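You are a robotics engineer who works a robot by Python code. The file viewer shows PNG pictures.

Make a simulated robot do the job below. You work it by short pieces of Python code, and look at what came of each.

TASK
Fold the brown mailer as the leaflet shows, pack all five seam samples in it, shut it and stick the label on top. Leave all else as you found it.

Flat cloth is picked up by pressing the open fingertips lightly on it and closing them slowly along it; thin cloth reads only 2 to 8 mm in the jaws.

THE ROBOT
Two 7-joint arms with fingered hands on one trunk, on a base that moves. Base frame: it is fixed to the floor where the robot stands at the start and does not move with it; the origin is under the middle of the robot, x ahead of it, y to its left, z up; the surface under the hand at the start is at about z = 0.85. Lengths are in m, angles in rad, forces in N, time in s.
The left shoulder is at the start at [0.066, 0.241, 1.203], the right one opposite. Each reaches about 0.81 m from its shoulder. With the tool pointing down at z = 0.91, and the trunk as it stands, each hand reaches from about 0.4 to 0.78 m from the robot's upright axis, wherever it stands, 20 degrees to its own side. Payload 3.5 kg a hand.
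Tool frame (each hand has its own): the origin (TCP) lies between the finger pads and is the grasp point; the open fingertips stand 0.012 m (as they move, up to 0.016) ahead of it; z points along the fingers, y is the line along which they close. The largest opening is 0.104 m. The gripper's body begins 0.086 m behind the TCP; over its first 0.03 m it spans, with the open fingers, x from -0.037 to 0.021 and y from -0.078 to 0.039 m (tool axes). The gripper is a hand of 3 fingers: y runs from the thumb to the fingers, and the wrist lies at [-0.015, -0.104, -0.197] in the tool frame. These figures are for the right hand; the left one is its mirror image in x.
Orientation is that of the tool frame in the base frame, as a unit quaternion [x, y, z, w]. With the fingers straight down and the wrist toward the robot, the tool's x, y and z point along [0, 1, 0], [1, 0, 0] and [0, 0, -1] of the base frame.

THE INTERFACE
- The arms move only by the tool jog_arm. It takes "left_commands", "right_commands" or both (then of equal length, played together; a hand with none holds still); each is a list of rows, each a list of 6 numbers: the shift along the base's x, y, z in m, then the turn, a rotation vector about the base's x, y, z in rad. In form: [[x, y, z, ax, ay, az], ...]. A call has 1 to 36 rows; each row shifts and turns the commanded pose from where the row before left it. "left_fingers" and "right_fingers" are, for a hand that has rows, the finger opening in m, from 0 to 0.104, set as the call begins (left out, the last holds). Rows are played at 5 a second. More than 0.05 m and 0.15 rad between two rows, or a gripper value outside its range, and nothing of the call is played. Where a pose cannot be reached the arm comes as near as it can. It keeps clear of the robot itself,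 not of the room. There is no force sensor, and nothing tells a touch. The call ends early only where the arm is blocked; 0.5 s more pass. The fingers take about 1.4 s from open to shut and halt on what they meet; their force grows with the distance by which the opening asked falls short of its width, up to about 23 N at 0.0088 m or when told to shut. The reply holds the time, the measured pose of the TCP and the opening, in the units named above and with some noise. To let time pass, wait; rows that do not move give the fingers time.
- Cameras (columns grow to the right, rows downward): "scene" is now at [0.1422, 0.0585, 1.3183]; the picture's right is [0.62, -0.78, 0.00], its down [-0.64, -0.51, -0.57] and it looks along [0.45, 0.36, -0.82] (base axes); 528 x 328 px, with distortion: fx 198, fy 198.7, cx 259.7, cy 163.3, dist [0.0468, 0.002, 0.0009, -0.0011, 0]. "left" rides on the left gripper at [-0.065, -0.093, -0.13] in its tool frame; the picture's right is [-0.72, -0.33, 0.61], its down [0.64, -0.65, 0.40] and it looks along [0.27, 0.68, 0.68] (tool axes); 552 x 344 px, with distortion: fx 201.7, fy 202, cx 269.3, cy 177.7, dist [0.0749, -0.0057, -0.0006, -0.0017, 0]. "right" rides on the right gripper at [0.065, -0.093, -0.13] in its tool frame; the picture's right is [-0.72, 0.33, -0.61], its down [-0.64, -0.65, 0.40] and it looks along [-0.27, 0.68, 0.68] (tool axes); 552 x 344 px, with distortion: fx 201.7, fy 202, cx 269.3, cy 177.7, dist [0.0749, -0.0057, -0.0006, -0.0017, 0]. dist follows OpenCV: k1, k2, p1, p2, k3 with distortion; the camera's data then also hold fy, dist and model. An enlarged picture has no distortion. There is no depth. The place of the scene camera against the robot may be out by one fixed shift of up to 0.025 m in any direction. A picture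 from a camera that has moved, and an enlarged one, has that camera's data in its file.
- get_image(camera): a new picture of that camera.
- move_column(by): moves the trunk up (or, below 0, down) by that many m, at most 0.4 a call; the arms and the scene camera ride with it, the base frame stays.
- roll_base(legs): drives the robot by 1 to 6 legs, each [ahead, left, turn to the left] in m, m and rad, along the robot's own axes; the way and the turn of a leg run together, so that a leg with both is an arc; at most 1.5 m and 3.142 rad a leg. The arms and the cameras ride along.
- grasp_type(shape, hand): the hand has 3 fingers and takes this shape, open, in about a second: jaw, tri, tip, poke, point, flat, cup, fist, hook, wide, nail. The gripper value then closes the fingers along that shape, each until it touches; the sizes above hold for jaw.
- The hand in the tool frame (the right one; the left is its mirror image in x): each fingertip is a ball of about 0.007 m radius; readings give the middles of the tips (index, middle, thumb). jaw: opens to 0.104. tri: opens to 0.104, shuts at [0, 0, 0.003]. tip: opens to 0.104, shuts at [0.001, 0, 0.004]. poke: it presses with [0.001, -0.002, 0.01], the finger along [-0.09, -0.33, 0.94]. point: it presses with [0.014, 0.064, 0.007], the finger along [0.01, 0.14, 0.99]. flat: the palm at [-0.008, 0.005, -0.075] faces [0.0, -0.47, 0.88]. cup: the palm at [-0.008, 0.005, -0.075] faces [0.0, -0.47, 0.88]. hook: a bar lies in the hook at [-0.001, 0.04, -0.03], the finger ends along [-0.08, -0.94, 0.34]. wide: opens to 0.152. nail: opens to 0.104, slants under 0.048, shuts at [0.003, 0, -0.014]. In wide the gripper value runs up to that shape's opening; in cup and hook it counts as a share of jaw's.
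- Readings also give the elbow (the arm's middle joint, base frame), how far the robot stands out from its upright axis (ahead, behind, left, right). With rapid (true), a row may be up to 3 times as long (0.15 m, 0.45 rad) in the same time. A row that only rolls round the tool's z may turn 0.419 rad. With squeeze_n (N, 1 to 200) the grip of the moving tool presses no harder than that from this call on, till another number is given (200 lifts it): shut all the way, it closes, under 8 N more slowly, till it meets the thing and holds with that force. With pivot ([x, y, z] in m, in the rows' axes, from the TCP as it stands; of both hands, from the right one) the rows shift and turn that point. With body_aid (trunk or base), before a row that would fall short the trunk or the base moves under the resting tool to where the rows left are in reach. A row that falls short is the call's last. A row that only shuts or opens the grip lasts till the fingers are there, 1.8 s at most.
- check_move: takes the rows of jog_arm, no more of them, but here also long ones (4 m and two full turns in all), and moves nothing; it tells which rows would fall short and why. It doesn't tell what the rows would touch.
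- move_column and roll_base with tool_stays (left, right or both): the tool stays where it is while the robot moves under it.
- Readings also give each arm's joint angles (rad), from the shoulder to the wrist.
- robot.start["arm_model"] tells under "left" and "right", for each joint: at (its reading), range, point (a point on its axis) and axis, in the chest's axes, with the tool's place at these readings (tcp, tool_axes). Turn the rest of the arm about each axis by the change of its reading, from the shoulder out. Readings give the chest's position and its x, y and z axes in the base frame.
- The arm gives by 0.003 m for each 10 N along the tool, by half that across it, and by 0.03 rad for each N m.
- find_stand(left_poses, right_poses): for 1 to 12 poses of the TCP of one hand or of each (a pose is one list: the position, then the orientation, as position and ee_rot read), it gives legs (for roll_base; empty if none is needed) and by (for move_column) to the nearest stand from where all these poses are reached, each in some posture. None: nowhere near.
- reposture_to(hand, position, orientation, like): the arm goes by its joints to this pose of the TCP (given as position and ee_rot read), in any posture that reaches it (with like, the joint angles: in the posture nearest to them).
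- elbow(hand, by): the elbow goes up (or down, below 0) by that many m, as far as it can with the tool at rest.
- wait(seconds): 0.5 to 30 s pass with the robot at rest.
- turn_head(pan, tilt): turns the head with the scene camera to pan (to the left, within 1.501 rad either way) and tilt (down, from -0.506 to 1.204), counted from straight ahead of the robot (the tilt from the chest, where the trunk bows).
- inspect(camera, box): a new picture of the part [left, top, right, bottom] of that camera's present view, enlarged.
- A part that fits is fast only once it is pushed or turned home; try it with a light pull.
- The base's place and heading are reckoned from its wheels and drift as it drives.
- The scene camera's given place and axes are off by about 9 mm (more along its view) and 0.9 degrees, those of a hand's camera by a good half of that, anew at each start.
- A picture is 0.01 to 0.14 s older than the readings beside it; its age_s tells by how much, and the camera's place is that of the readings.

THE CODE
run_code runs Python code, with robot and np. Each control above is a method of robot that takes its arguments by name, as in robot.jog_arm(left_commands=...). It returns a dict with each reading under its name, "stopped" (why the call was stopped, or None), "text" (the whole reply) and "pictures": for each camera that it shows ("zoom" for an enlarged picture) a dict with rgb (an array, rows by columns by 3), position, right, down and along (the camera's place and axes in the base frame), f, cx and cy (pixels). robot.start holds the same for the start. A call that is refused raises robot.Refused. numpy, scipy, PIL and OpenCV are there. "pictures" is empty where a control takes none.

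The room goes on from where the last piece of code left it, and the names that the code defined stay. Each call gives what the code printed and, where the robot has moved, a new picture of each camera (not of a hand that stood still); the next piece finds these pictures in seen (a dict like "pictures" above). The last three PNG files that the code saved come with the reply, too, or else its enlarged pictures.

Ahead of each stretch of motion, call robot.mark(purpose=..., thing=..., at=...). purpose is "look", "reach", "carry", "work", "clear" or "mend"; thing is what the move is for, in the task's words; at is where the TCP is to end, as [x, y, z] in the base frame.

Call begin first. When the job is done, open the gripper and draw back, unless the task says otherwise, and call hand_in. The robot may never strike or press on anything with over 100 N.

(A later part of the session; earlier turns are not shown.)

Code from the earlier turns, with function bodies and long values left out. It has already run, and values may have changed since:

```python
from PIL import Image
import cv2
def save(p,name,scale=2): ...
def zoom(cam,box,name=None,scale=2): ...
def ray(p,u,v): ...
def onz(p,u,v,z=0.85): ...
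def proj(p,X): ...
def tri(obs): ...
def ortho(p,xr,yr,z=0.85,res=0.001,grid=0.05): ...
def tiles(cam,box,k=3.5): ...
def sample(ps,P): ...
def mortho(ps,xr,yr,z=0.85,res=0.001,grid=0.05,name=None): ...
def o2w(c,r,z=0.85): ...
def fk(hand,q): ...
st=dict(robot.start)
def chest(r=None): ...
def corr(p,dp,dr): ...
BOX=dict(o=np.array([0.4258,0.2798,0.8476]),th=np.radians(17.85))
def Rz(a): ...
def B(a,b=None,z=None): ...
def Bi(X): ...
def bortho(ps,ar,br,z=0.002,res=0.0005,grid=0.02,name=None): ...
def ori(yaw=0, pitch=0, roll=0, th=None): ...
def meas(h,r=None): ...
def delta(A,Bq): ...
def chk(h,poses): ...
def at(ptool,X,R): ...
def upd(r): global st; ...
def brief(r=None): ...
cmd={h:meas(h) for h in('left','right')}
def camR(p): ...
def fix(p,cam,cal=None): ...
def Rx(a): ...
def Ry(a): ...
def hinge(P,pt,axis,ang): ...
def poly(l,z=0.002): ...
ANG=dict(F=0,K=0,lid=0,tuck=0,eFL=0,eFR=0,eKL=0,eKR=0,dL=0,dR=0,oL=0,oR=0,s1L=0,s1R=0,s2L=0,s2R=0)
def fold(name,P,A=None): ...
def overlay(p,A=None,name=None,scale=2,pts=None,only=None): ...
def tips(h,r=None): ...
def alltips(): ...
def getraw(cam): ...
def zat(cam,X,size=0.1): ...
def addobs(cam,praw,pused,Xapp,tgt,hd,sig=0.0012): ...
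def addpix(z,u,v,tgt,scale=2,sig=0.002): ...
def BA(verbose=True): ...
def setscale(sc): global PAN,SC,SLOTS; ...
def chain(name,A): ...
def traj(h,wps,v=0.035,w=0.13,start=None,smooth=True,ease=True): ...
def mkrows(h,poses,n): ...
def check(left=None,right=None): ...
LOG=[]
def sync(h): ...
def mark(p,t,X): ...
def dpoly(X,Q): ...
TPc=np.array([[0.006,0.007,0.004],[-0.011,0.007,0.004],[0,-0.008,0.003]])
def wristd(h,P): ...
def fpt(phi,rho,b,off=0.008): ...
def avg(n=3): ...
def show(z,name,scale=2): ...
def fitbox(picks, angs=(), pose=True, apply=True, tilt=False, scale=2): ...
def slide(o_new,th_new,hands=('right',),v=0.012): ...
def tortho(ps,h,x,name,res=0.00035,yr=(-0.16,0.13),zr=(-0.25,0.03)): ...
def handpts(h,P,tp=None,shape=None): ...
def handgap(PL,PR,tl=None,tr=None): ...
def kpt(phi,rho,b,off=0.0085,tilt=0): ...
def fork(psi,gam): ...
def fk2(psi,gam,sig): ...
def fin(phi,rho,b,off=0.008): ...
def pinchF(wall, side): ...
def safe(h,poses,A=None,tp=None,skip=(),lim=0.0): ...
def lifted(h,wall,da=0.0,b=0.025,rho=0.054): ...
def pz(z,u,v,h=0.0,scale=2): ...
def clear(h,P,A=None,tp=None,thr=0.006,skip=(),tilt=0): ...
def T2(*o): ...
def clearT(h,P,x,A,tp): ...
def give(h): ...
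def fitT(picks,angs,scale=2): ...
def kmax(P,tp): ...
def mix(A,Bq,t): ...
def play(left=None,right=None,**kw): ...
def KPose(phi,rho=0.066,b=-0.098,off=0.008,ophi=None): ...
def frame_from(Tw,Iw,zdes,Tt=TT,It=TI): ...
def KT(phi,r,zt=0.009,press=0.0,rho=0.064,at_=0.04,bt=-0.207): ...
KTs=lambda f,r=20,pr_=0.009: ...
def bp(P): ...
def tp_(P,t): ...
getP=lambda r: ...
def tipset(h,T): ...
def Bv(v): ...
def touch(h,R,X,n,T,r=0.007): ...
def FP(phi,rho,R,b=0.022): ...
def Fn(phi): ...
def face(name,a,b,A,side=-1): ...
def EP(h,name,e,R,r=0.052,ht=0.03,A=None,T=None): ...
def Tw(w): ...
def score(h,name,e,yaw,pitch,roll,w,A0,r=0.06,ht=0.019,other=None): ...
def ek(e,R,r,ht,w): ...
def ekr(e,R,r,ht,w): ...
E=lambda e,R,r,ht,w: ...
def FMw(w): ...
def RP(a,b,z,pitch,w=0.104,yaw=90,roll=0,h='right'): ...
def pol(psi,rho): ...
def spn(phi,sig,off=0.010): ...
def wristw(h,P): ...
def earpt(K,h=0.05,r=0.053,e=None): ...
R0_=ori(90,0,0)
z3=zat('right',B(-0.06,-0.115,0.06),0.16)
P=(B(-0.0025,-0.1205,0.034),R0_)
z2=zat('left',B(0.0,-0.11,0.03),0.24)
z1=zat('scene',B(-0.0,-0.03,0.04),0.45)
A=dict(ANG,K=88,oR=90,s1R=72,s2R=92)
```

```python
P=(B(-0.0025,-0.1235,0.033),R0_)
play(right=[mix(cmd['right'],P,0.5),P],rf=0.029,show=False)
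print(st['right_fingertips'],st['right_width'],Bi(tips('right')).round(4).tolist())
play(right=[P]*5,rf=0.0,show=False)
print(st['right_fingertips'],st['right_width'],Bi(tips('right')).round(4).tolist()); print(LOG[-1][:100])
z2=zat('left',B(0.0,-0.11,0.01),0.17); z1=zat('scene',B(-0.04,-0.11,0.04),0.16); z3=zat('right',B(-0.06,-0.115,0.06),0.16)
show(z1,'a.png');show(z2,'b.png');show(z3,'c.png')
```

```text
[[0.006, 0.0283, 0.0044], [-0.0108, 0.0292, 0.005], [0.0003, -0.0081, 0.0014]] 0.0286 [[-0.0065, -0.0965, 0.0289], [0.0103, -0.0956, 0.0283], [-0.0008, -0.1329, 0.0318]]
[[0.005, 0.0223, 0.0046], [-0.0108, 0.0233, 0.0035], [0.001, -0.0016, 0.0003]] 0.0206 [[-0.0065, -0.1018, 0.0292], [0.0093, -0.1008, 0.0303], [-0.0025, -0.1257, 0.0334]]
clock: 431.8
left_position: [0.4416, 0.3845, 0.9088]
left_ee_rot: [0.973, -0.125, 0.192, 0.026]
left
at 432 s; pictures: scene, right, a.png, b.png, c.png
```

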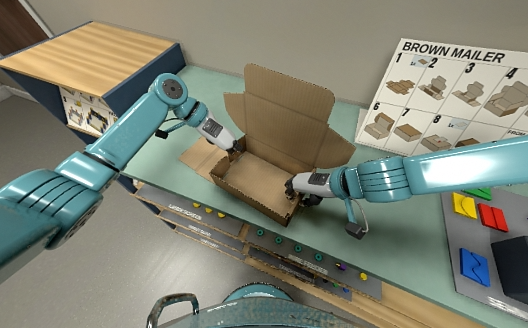

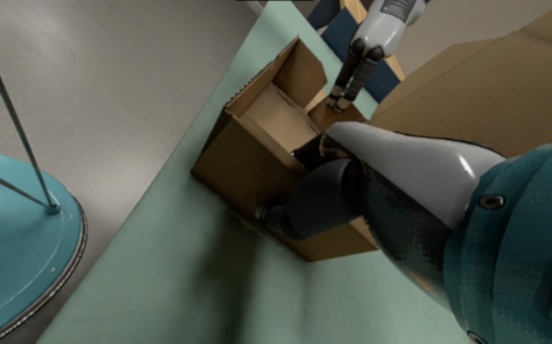

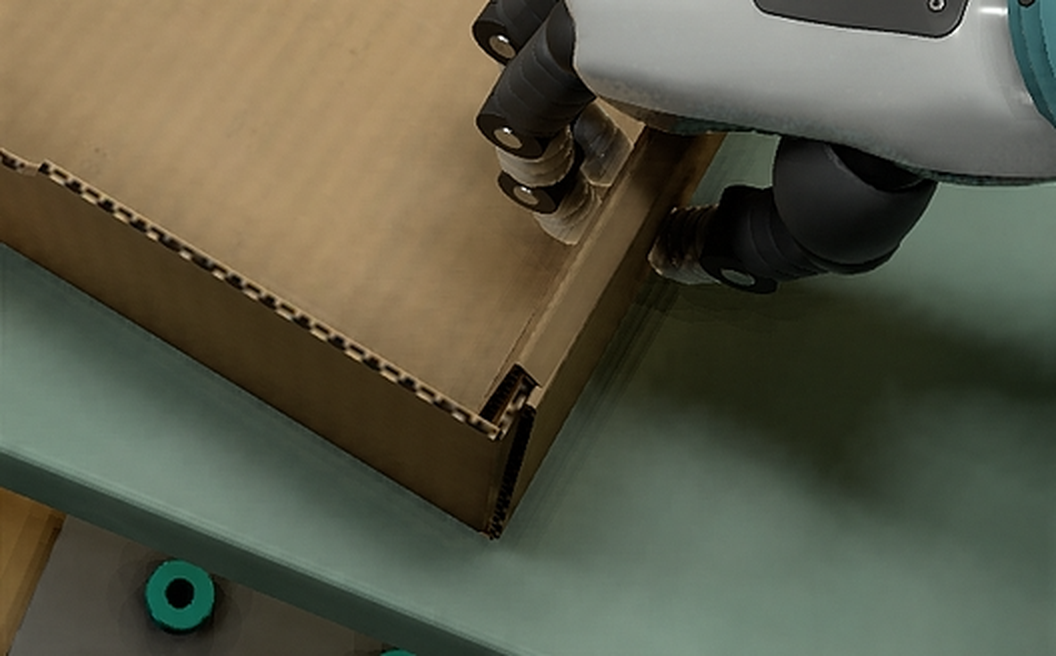

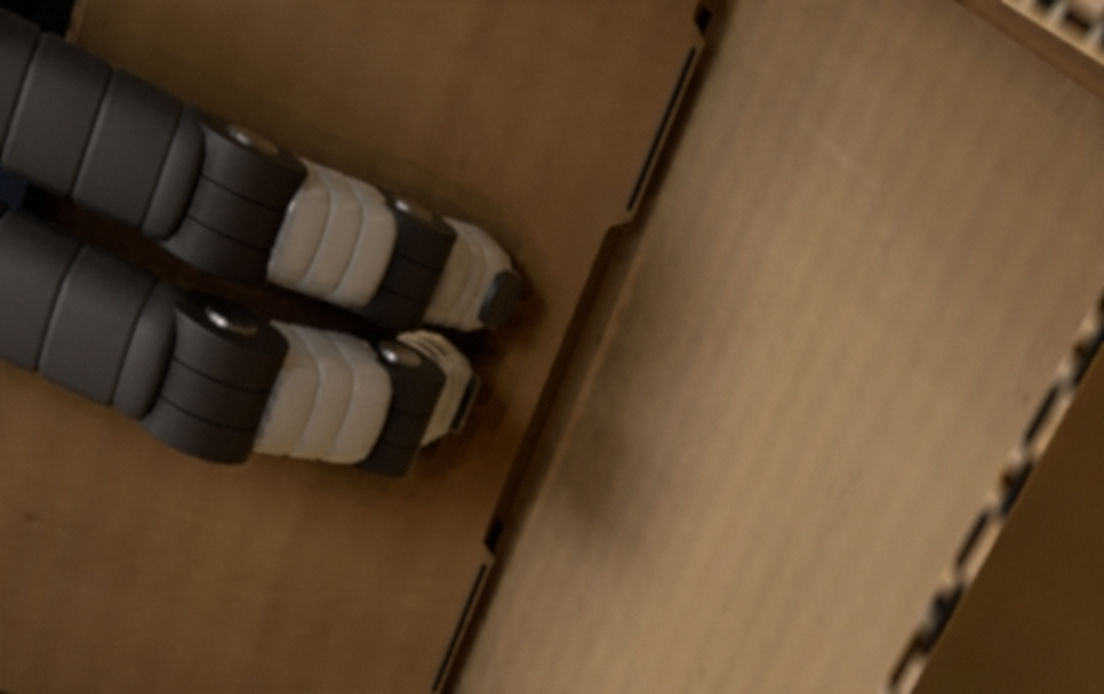

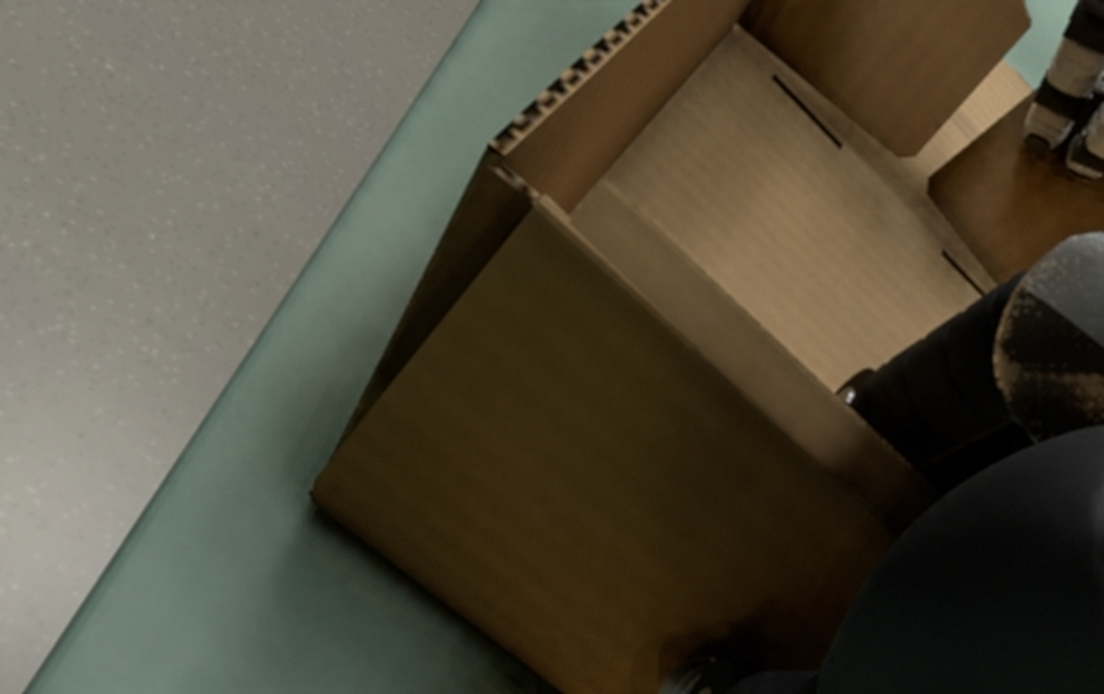

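```python
print(T2((z1,521,365),(z3,607,180)), T2((z1,536,387),(z3,572,214)), T2((z1,497,438),(z3,490,148)), T2((z1,492,540),(z3,312,493)))
zs=zat('scene',B(0.0,0.03,0.03),0.62)
overlay(zs,A=dict(ANG,K=88,F=85,oR=92,s1R=80,s2R=100),name='a.png')
overlay(z2,A=dict(ANG,K=88,F=85,oR=92,s1R=80,s2R=100),name='b.png',only=['base','iR'])
```

```text
(array([-0.0675, -0.1154,  0.0885]), [0.0007, 0.0007]) (array([-0.0679, -0.1195,  0.0843]), [0.0007, 0.0007]) (array([-0.0799, -0.1183,  0.0821]), [0.0008, 0.0008]) (array([-0.0708, -0.1224,  0.0054]), [0.0003, 0.0003])
at 432 s; pictures: a.png, b.png
```

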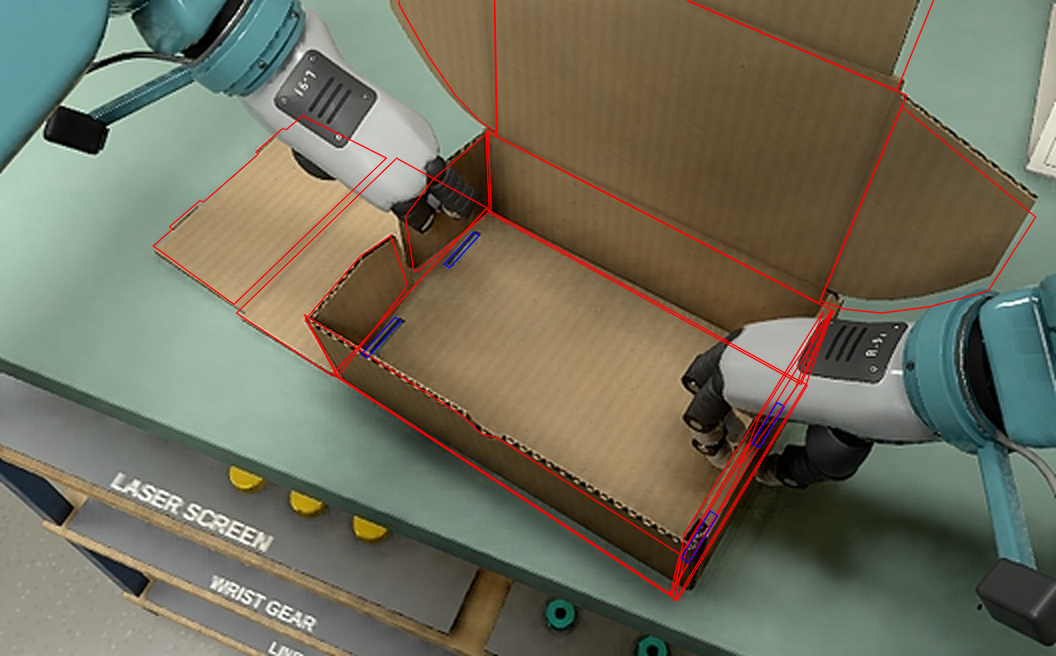

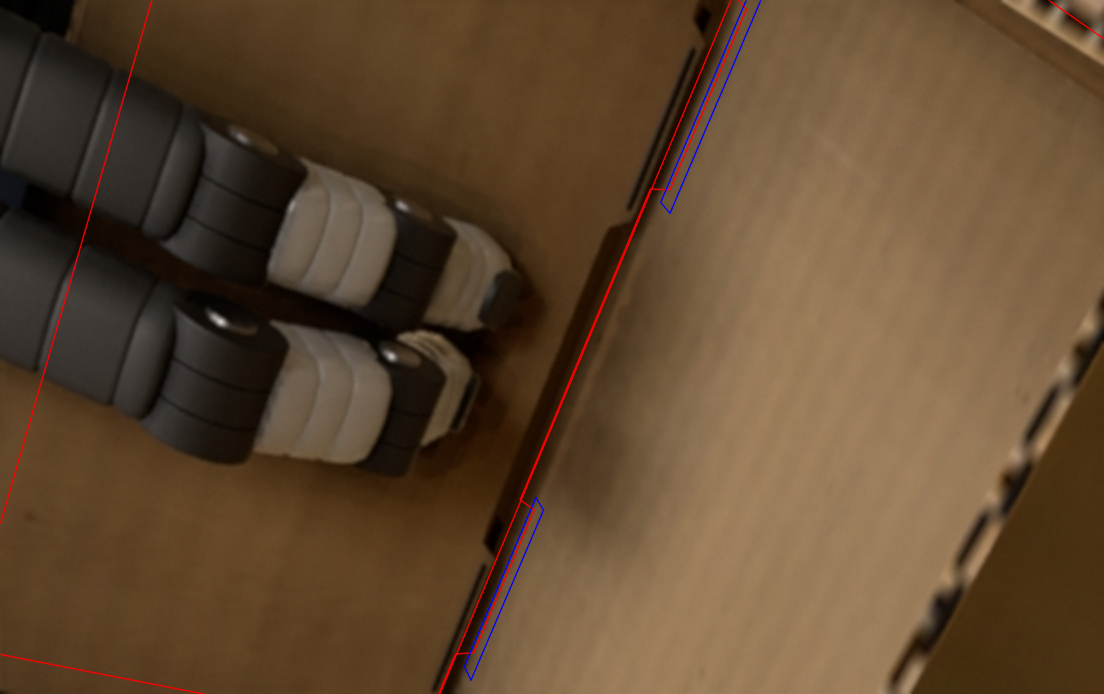

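```python
BOX['o']=BOX['o']+Bv([0.003,-0.001,0]); BOX['th']+=0.025
ANG.update(K=87,F=85,oR=91,s1R=60,s2R=120,eFR=90,eKR=90)
Rl=ori(-90,0,24); Tc=tipset('left',TPc)
G=np.array([-0.002,-0.0005,0.003])
Pa=at(G,B(-0.055,-0.1135,0.104),Rl); Pb=at(G,B(-0.055,-0.1135,0.079),Rl)
print(handgap(Pa,cmd['right'],Tc,Tw(0.02)),handgap(Pb,cmd['right'],Tc,Tw(0.02)),wristd('left',Pb))
P0=cmd['left']
up=[(P0[0]-P0[1][:,2]*d,P0[1]) for d in (0.0,0.012,0.032)]
way=[(B(-0.01,0.10,0.112),ori(-90,0,22)),(B(-0.045,0.0,0.12),Rl),(B(-0.056,-0.09,0.115),Rl),Pa]
tl=traj('left',way,start=up[-1],v=0.035)
for p in tl: print(bp(p)[0],round(wristd('left',p),3),clear('left',p,ANG,tp=Tc,thr=0.008),handgap(p,cmd['right'],Tc,Tw(0.02)))
check(left=up+tl+[Pb])
```

```text
(0.007, 'finger', 'palm') (0.016, 'finger', 'palm') 0.3669253725120074
[0.0014, 0.1142, 0.0981] 0.469 {} (0.163, 'finger', 'finger')
[-0.0135, 0.0943, 0.1132] 0.442 {} (0.146, 'finger', 'finger')
[-0.0264, 0.066, 0.1171] 0.416 {} (0.121, 'finger', 'finger')
[-0.0371, 0.0326, 0.1193] 0.393 {} (0.091, 'finger', 'finger')
[-0.0452, -0.0008, 0.12] 0.374 {} (0.064, 'finger', 'finger')
[-0.0513, -0.0332, 0.1193] 0.361 {} (0.039, 'finger', 'finger')
[-0.0553, -0.0663, 0.1173] 0.354 {} (0.019, 'finger', 'finger')
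[-0.0557, -0.0984, 0.1132] 0.353 {} (0.008, 'finger', 'palm')
[-0.0544, -0.114, 0.1076] 0.357 {} (0.007, 'finger', 'palm')
left: every row is in reach
at 432 s; pictures: scene
```

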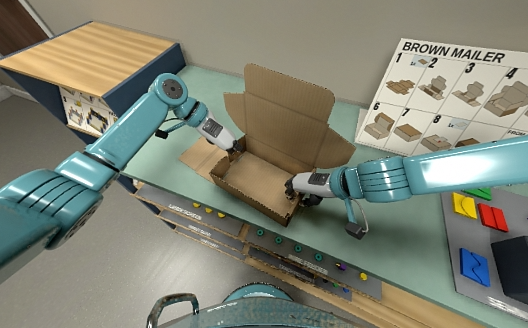

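```python
Rl=ori(-90,0,30)
Pa=at(G,B(-0.063,-0.1135,0.099),Rl); Pb=at(G,B(-0.062,-0.1135,0.079),Rl)
way=[(B(-0.012,0.10,0.11),ori(-90,0,24)),(B(-0.052,0.0,0.113),Rl),(B(-0.065,-0.085,0.107),Rl),Pa]
tl=traj('left',way,start=up[-1],v=0.035)
print([handgap(p,cmd['right'],Tc,Tw(0.02))[0] for p in tl+[Pb]],[clear('left',p,ANG,tp=Tc,thr=0.006) for p in tl])
mark('clear','back left ear of the mailer',up[-1][0])
play(left=up,lf=0.024,show=False)
mark('reach','top of the right side wall of the mailer',Pa[0])
play(left=tl,lf=0.0,show=False)
brief()
z1=zat('scene',B(-0.04,-0.11,0.06),0.2); z3=zat('right',B(-0.06,-0.115,0.08),0.16); z2=zat('left',B(-0.04,-0.11,0.06),0.2)
show(z1,'a.png');show(z2,'b.png');show(z3,'c.png')
```

```text
[0.163, 0.145, 0.12, 0.09, 0.065, 0.042, 0.025, 0.018, 0.017, 0.024] [{}, {}, {}, {}, {}, {}, {}, {}, {}]
left box [-0.0624 -0.1143  0.1025] err [ 0.0004 -0.0003 -0.0001] rot [-0.0015  0.0042 -0.0002] w 0.0 jaw q [0.49, 0.222, -0.913, 2.103, 0.836, -1.37, -1.107]
    tips [[-0.0659, -0.1163, 0.0959], [-0.0509, -0.1136, 0.1057], [-0.0609, -0.1131, 0.1021]] elbow [-0.3629  0.1199  0.1522]
right box [-0.0075 -0.1229  0.0337] err [ 0.0011 -0.0005  0.0007] rot [ 0.0042 -0.0016 -0.0013] w 0.0198 jaw q [1.494, 0.805, -2.142, 2.147, 0.48, -0.581, 0.93]
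    tips [[-0.0126, -0.1023, 0.0293], [0.0038, -0.101, 0.0314], [-0.0085, -0.1244, 0.0334]] elbow [ 0.0925 -0.4525  0.3722]
stopped None t 436.1
at 436 s; pictures: scene, left, a.png, b.png, c.png
```

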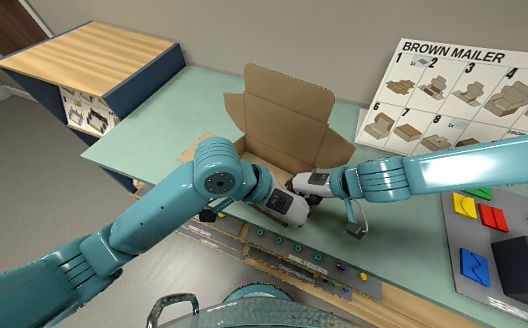

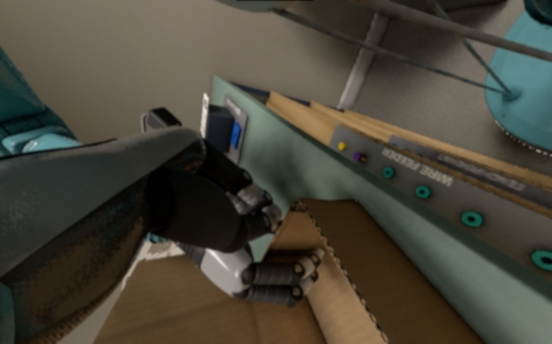

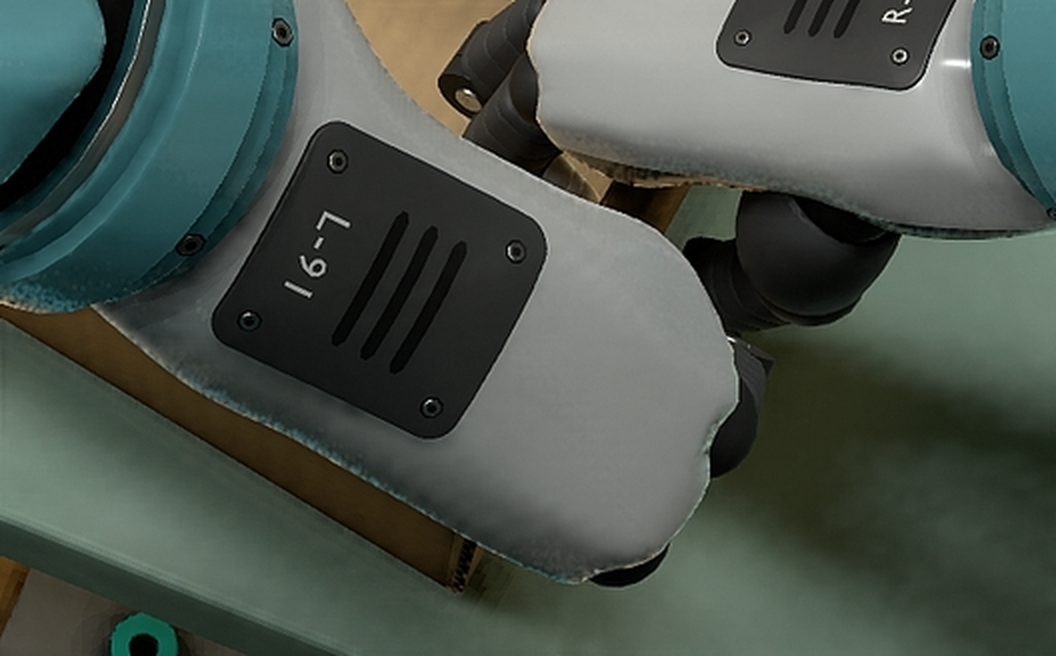

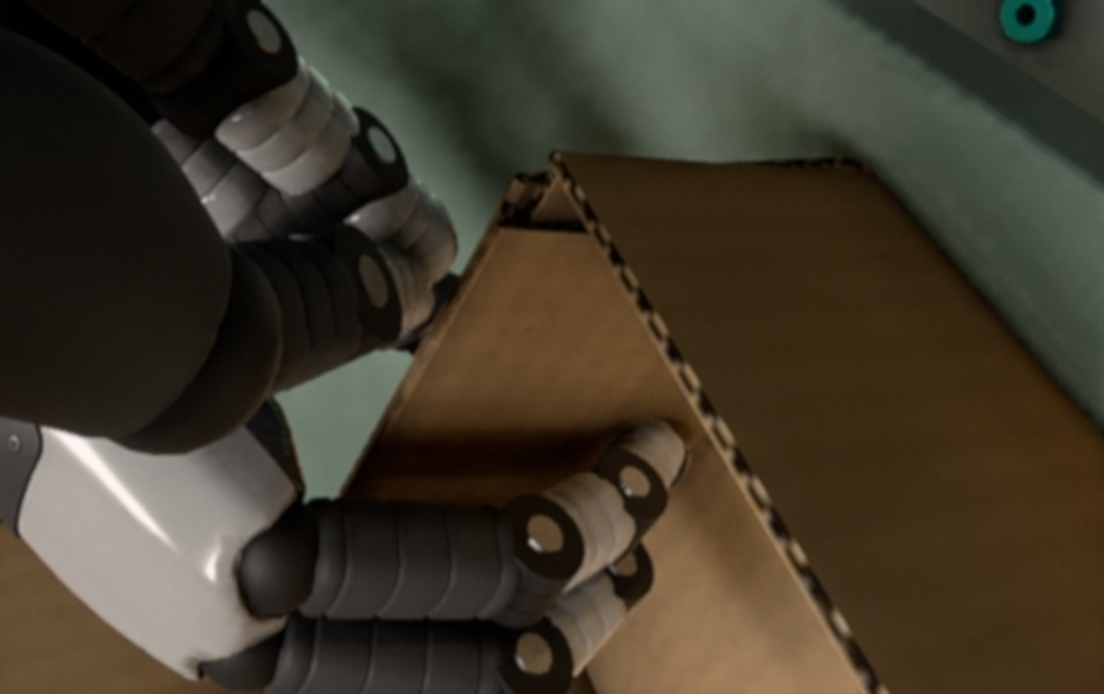

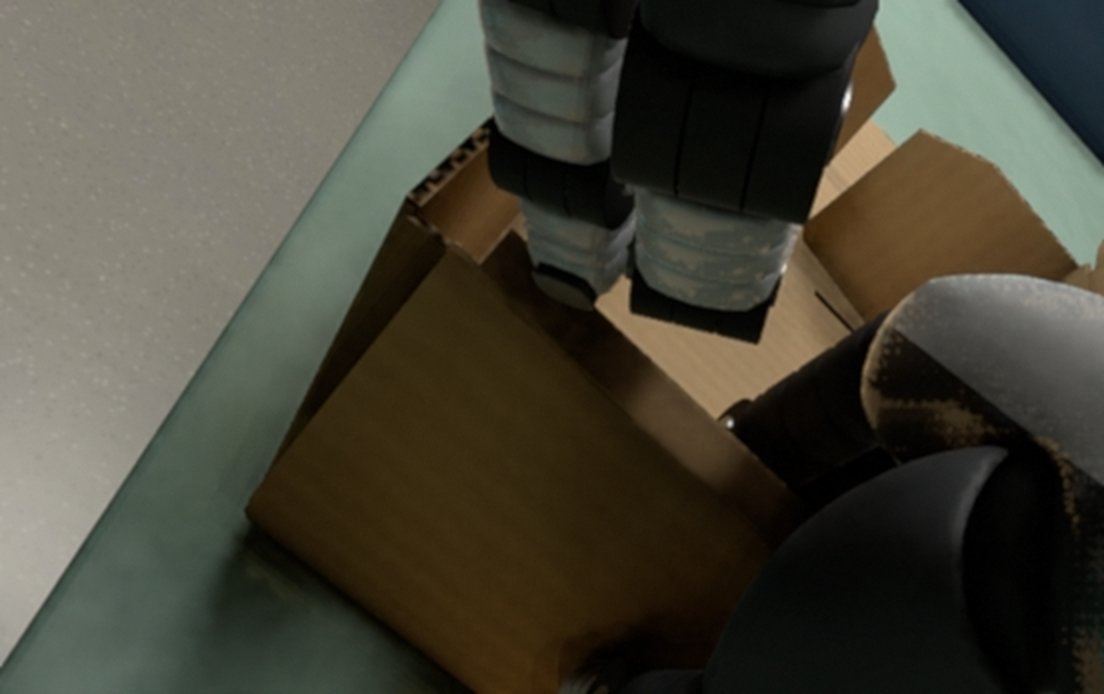

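```python
print('ridge end',T2((z2,500,226),(z3,515,230)),'outer top',T2((z2,514,179),(z3,446,248)),'front wall top',T2((z2,555,154),(z3,408,198)),'foot',T2((z2,860,162),(z3,247,513)))
for px in [(600,310),(715,420)]:
    print(Bi(onz(z3,px[0]/2,px[1]/2,0.8514+0.087)).round(4))
```

```text
ridge end (array([-0.0739, -0.1118,  0.0873]), [0.0005, 0.0005]) outer top (array([-0.0783, -0.1183,  0.083 ]), [0.0004, 0.0004]) front wall top (array([-0.0866, -0.1148,  0.0816]), [0.0002, 0.0002]) foot (array([-0.0771, -0.1201,  0.0052]), [0.0006, 0.0006])
[-0.0577 -0.1108  0.087 ]
[-0.0346 -0.1111  0.087 ]
at 436 s; pictures: none, as the robot has not moved
```

```python
L0=cmd['left']; Rr=cmd['right']
tl=[(L0[0]+Bv([0.001,0.004,-dz]),L0[1]) for dz in (0.001,0.005,0.009,0.013,0.016,0.016)]
tr=[(Rr[0]-[0,0,dz],Rr[1]) for dz in (0.002,0.004,0.005,0.006,0.006,0.006)]
mark('work','top of the right side wall of the mailer',tl[-1][0])
play(left=tl,right=tr,show=False)
brief(); print(LOG[-1][:50],LOG[-1][-120:])
z3=zat('right',B(-0.06,-0.115,0.06),0.16); z2=zat('left',B(-0.04,-0.11,0.05),0.2); z1=zat('scene',B(-0.0,-0.08,0.03),0.3)
show(z1,'a.png');show(z2,'b.png');show(z3,'c.png')
```

```text
left box [-0.0627 -0.1145  0.0945] err [-0.001  -0.0045  0.0079] rot [-0.0121 -0.0053 -0.0032] w 0.0 jaw q [0.475, 0.236, -0.913, 2.084, 0.843, -1.328, -1.14]
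    tips [[-0.0663, -0.1159, 0.0888], [-0.0524, -0.1147, 0.097], [-0.0608, -0.1083, 0.092]] elbow [-0.3695  0.12    0.1552]
right box [-0.0065 -0.1229  0.0282] err [ 0.0021 -0.0006  0.0012] rot [ 0.0064 -0.0034  0.0007] w 0.0195 jaw q [1.477, 0.803, -2.136, 2.135, 0.466, -0.576, 0.932]
    tips [[-0.0124, -0.1026, 0.0259], [0.0046, -0.1028, 0.0256], [-0.0075, -0.1245, 0.0279]] elbow [ 0.0953 -0.451   0.3708]
stopped None t 437.6
clock: 437.6
left_position: [0.306, 0.1729, 0.9459 st axes: [[0.9413, 0.3287, -0.0774], [-0.3296, 0.9441, 0.0003], [0.0732, 0.0252, 0.997]]
head pan, tilt: [-0.002, 0.949]
at 441 s; pictures: scene, right, left, a.png, b.png, c.png
```

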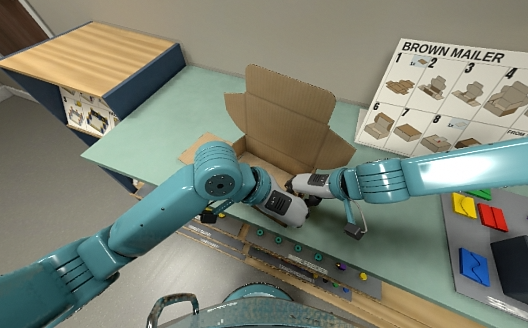

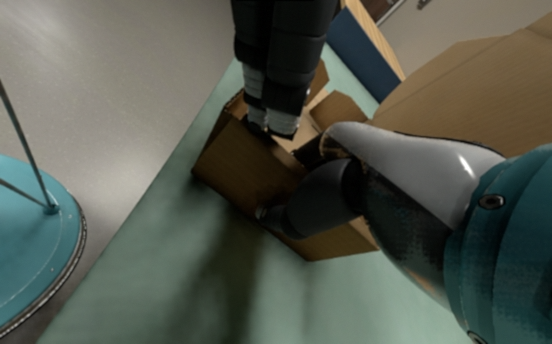

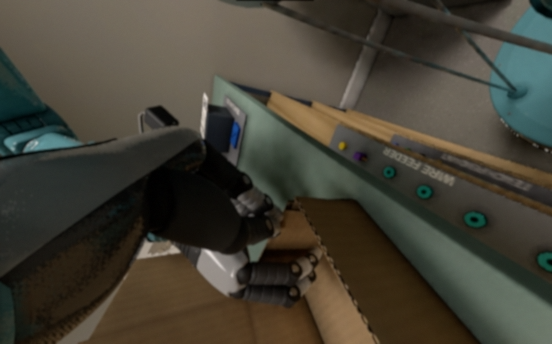

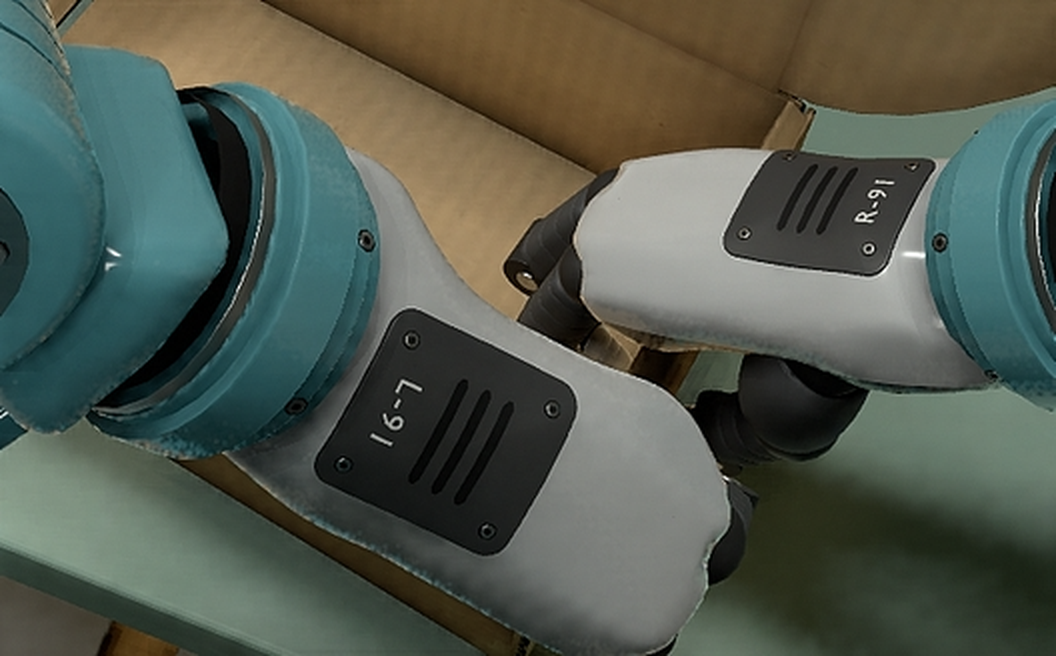

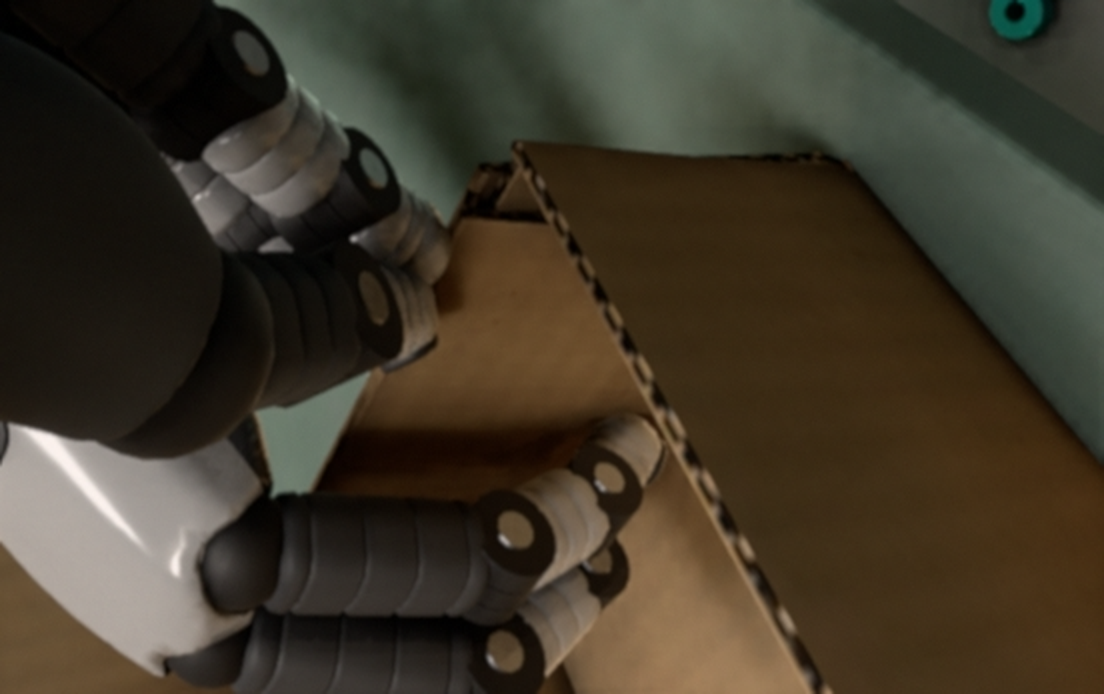

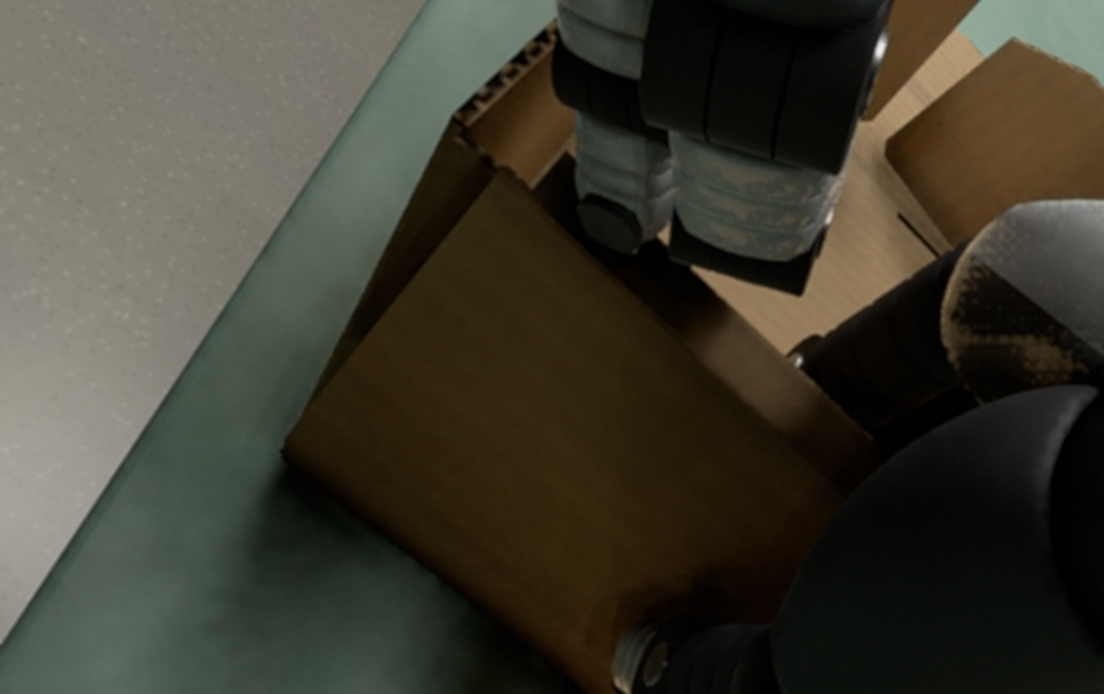

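```python
print('ridge end',T2((z2,462,218),(z3,568,152)),'outer top',T2((z2,481,166),(z3,498,172)),'front wall top',T2((z2,516,143),(z3,452,117)),'foot',T2((z2,826,156),(z3,283,452)))
zz=zat('left',B(-0.03,-0.11,0.004),0.09)
def bright(z,name,g=0.6):
    im=np.clip((z['rgb']/255.)**g*255*1.05,0,255).astype(np.uint8); Image.fromarray(cv2.resize(im,None,fx=2,fy=2,interpolation=cv2.INTER_CUBIC)).save(name)
bright(zz,'a.png')
zz=zat('scene',B(0.07,-0.115,0.06),0.09); bright(zz,'b.png')
```

```text
ridge end (array([-0.0754, -0.1126,  0.0844]), [0.0005, 0.0005]) outer top (array([-0.0799, -0.1189,  0.08  ]), [0.0003, 0.0003]) front wall top (array([-0.0881, -0.1158,  0.079 ]), [0.0003, 0.0003]) foot (array([-0.0786, -0.1205,  0.0054]), [0.0005, 0.0005])
at 445 s; pictures: a.png, b.png
```

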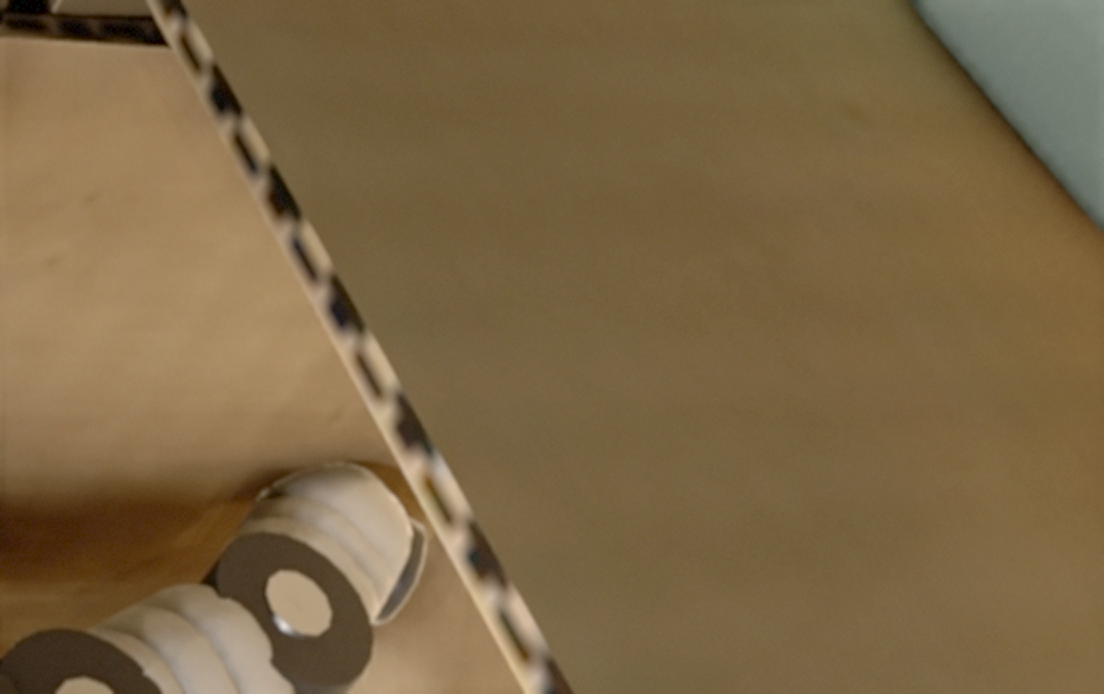

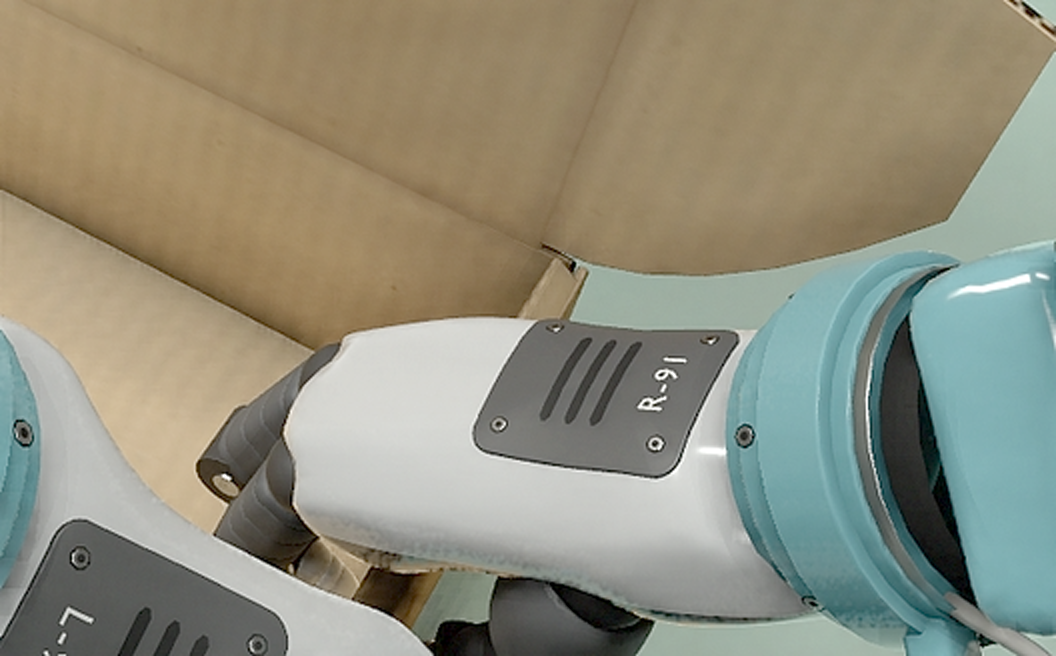

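```python
Lpress=cmd['left']
Ltip=np.array(st['left_fingertips']); MID=np.array([0.0115,0.0005,0.003])
def lm(a,b,z): return at(MID,B(a,b,z),Rl)
print(Ltip, Bi(Lpress[0]+Rl@MID))
w=[lm(-0.052,-0.108,0.104),lm(-0.078,-0.104,0.106),lm(-0.101,-0.101,0.088),lm(-0.103,-0.10,0.068)]
tl=traj('left',w,v=0.02)
for p in tl: print(bp(p)[0],Bi(p[0]+(p[1]@Ltip.T).T)[:,[0,2]].round(3).tolist(),clear('left',p,dict(ANG,F=82),tp=Ltip,thr=0.004))
push=[lm(a,-0.10,0.067) for a in (-0.097,-0.092,-0.087,-0.0835,-0.0825)]
mark('work','front wall of the mailer',push[-1][0])
play(left=tl+push,show=False)
brief()
z3=zat('right',B(-0.06,-0.115,0.06),0.16); z2=zat('left',B(-0.06,-0.11,0.06),0.2)
show(z2,'b.png');show(z3,'c.png')
```

```text
[[-0.006   0.0013  0.0031]
 [ 0.0102  0.0002  0.0031]
 [ 0.0004 -0.0063  0.003 ]] [-0.0503 -0.1105  0.0898]
[-0.0626, -0.1086, 0.0976] [[-0.066, 0.092], [-0.052, 0.1], [-0.061, 0.095]] {}
[-0.0734, -0.1053, 0.1023] [[-0.077, 0.097], [-0.063, 0.105], [-0.072, 0.1]] {}
[-0.0934, -0.103, 0.1022] [[-0.097, 0.097], [-0.083, 0.105], [-0.092, 0.1]] {}
[-0.1096, -0.1011, 0.0906] [[-0.113, 0.085], [-0.099, 0.093], [-0.108, 0.088]] {}
[-0.114, -0.0998, 0.0748] [[-0.118, 0.069], [-0.104, 0.077], [-0.112, 0.072]] {}
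[-0.1145, -0.0995, 0.0648] [[-0.118, 0.059], [-0.104, 0.067], [-0.113, 0.062]] {}
left box [-0.0976 -0.0986  0.0644] err [-0.0037  0.0009  0.0006] rot [-0.0007  0.0062 -0.0041] w 0.0 jaw q [0.368, 0.351, -0.916, 2.15, 0.827, -1.269, -1.183]
    tips [[-0.1012, -0.1012, 0.0578], [-0.088, -0.0987, 0.0676], [-0.0968, -0.0977, 0.0648]] elbow [-0.4145  0.1319  0.1501]
right box [-0.0044 -0.1218  0.0289] err [0.0042 0.0005 0.0019] rot [ 0.0024 -0.0038 -0.0075] w 0.0185 jaw q [1.478, 0.801, -2.135, 2.129, 0.469, -0.583, 0.934]
    tips [[-0.0101, -0.1014, 0.0265], [0.0069, -0.1018, 0.0262], [-0.0044, -0.1229, 0.0286]] elbow [ 0.0958 -0.4498  0.3695]
stopped None t 448.4
at 448 s; pictures: scene, right, left, b.png, c.png
```

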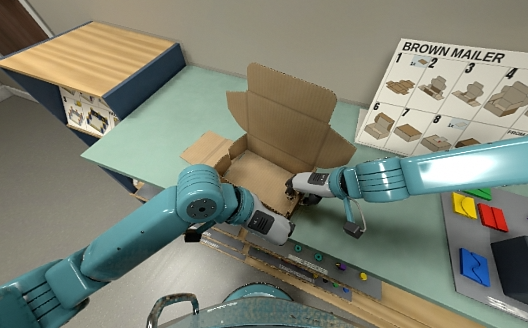

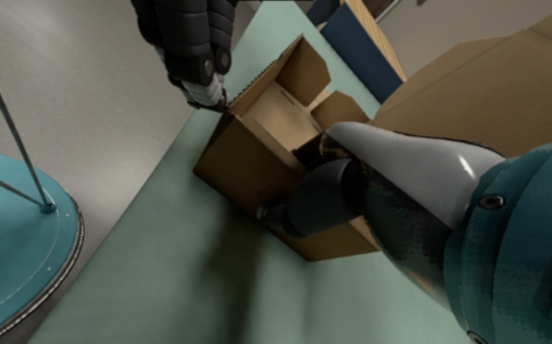

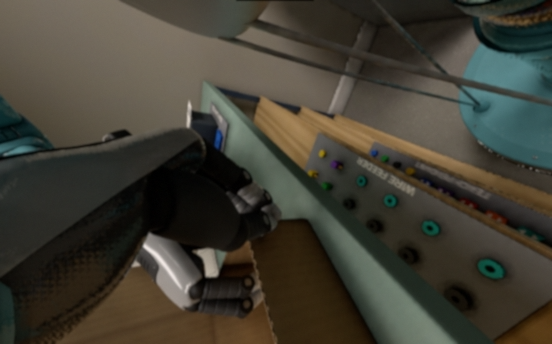

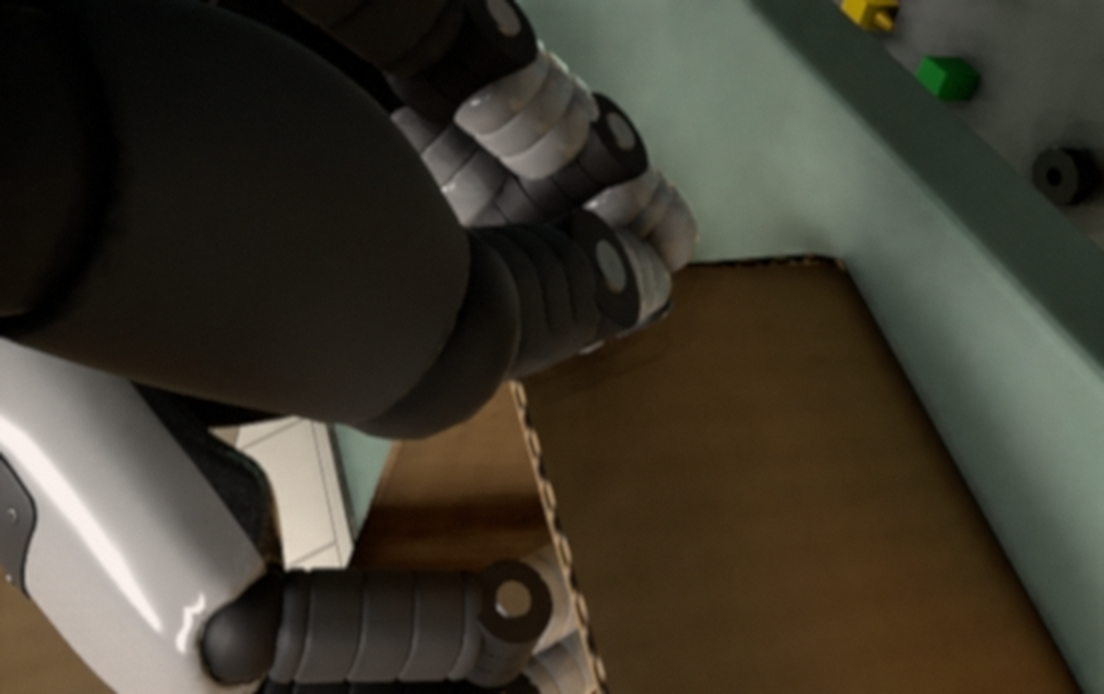

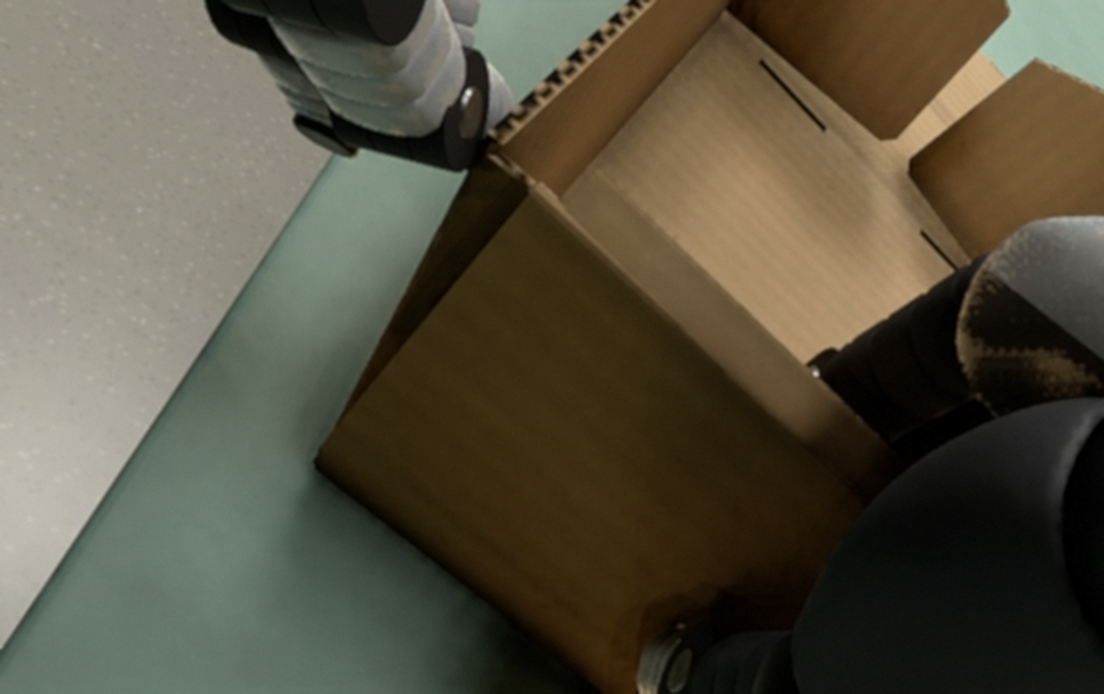

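```python
play(right=[cmd['right']]*3,squeeze_n=10,show=False)
print(st['right_fingertips'],st['right_width'],give('left'),give('right'))
z3a=zat('right',B(-0.06,-0.115,0.06),0.16); show(z3a,'a.png')
push=[lm(a,-0.10,0.067) for a in (-0.080,-0.0775,-0.076)]
mark('work','front wall of the mailer',push[-1][0])
play(left=push,show=False)
brief()
z3=zat('right',B(-0.06,-0.115,0.06),0.16); show(z3,'c.png')
```

```text
[[0.0064, 0.0202, 0.0024], [-0.0106, 0.0204, 0.0028], [-0.0007, -0.0023, 0.0016]] 0.0178 [-0.0035  0.0007  0.0007] [0.0041 0.0014 0.0006]
left box [-0.092  -0.0984  0.0644] err [-0.0046  0.0011  0.0006] rot [-0.0007  0.0062 -0.0041] w 0.0 jaw q [0.384, 0.339, -0.915, 2.129, 0.836, -1.269, -1.189]
    tips [[-0.0956, -0.1009, 0.0578], [-0.0824, -0.0984, 0.0676], [-0.0912, -0.0975, 0.0648]] elbow [-0.4119  0.1303  0.1475]
right box [-0.0035 -0.1223  0.0273] err [ 0.005  -0.      0.0003] rot [ 0.0044 -0.0036 -0.0052] w 0.0172 jaw q [1.477, 0.801, -2.135, 2.129, 0.468, -0.581, 0.934]
    tips [[-0.0087, -0.1022, 0.0234], [0.0085, -0.1015, 0.0239], [-0.0024, -0.1267, 0.0255]] elbow [ 0.0983 -0.4529  0.3672]
stopped None t 450.3
at 450 s; pictures: scene, left, a.png, c.png
```

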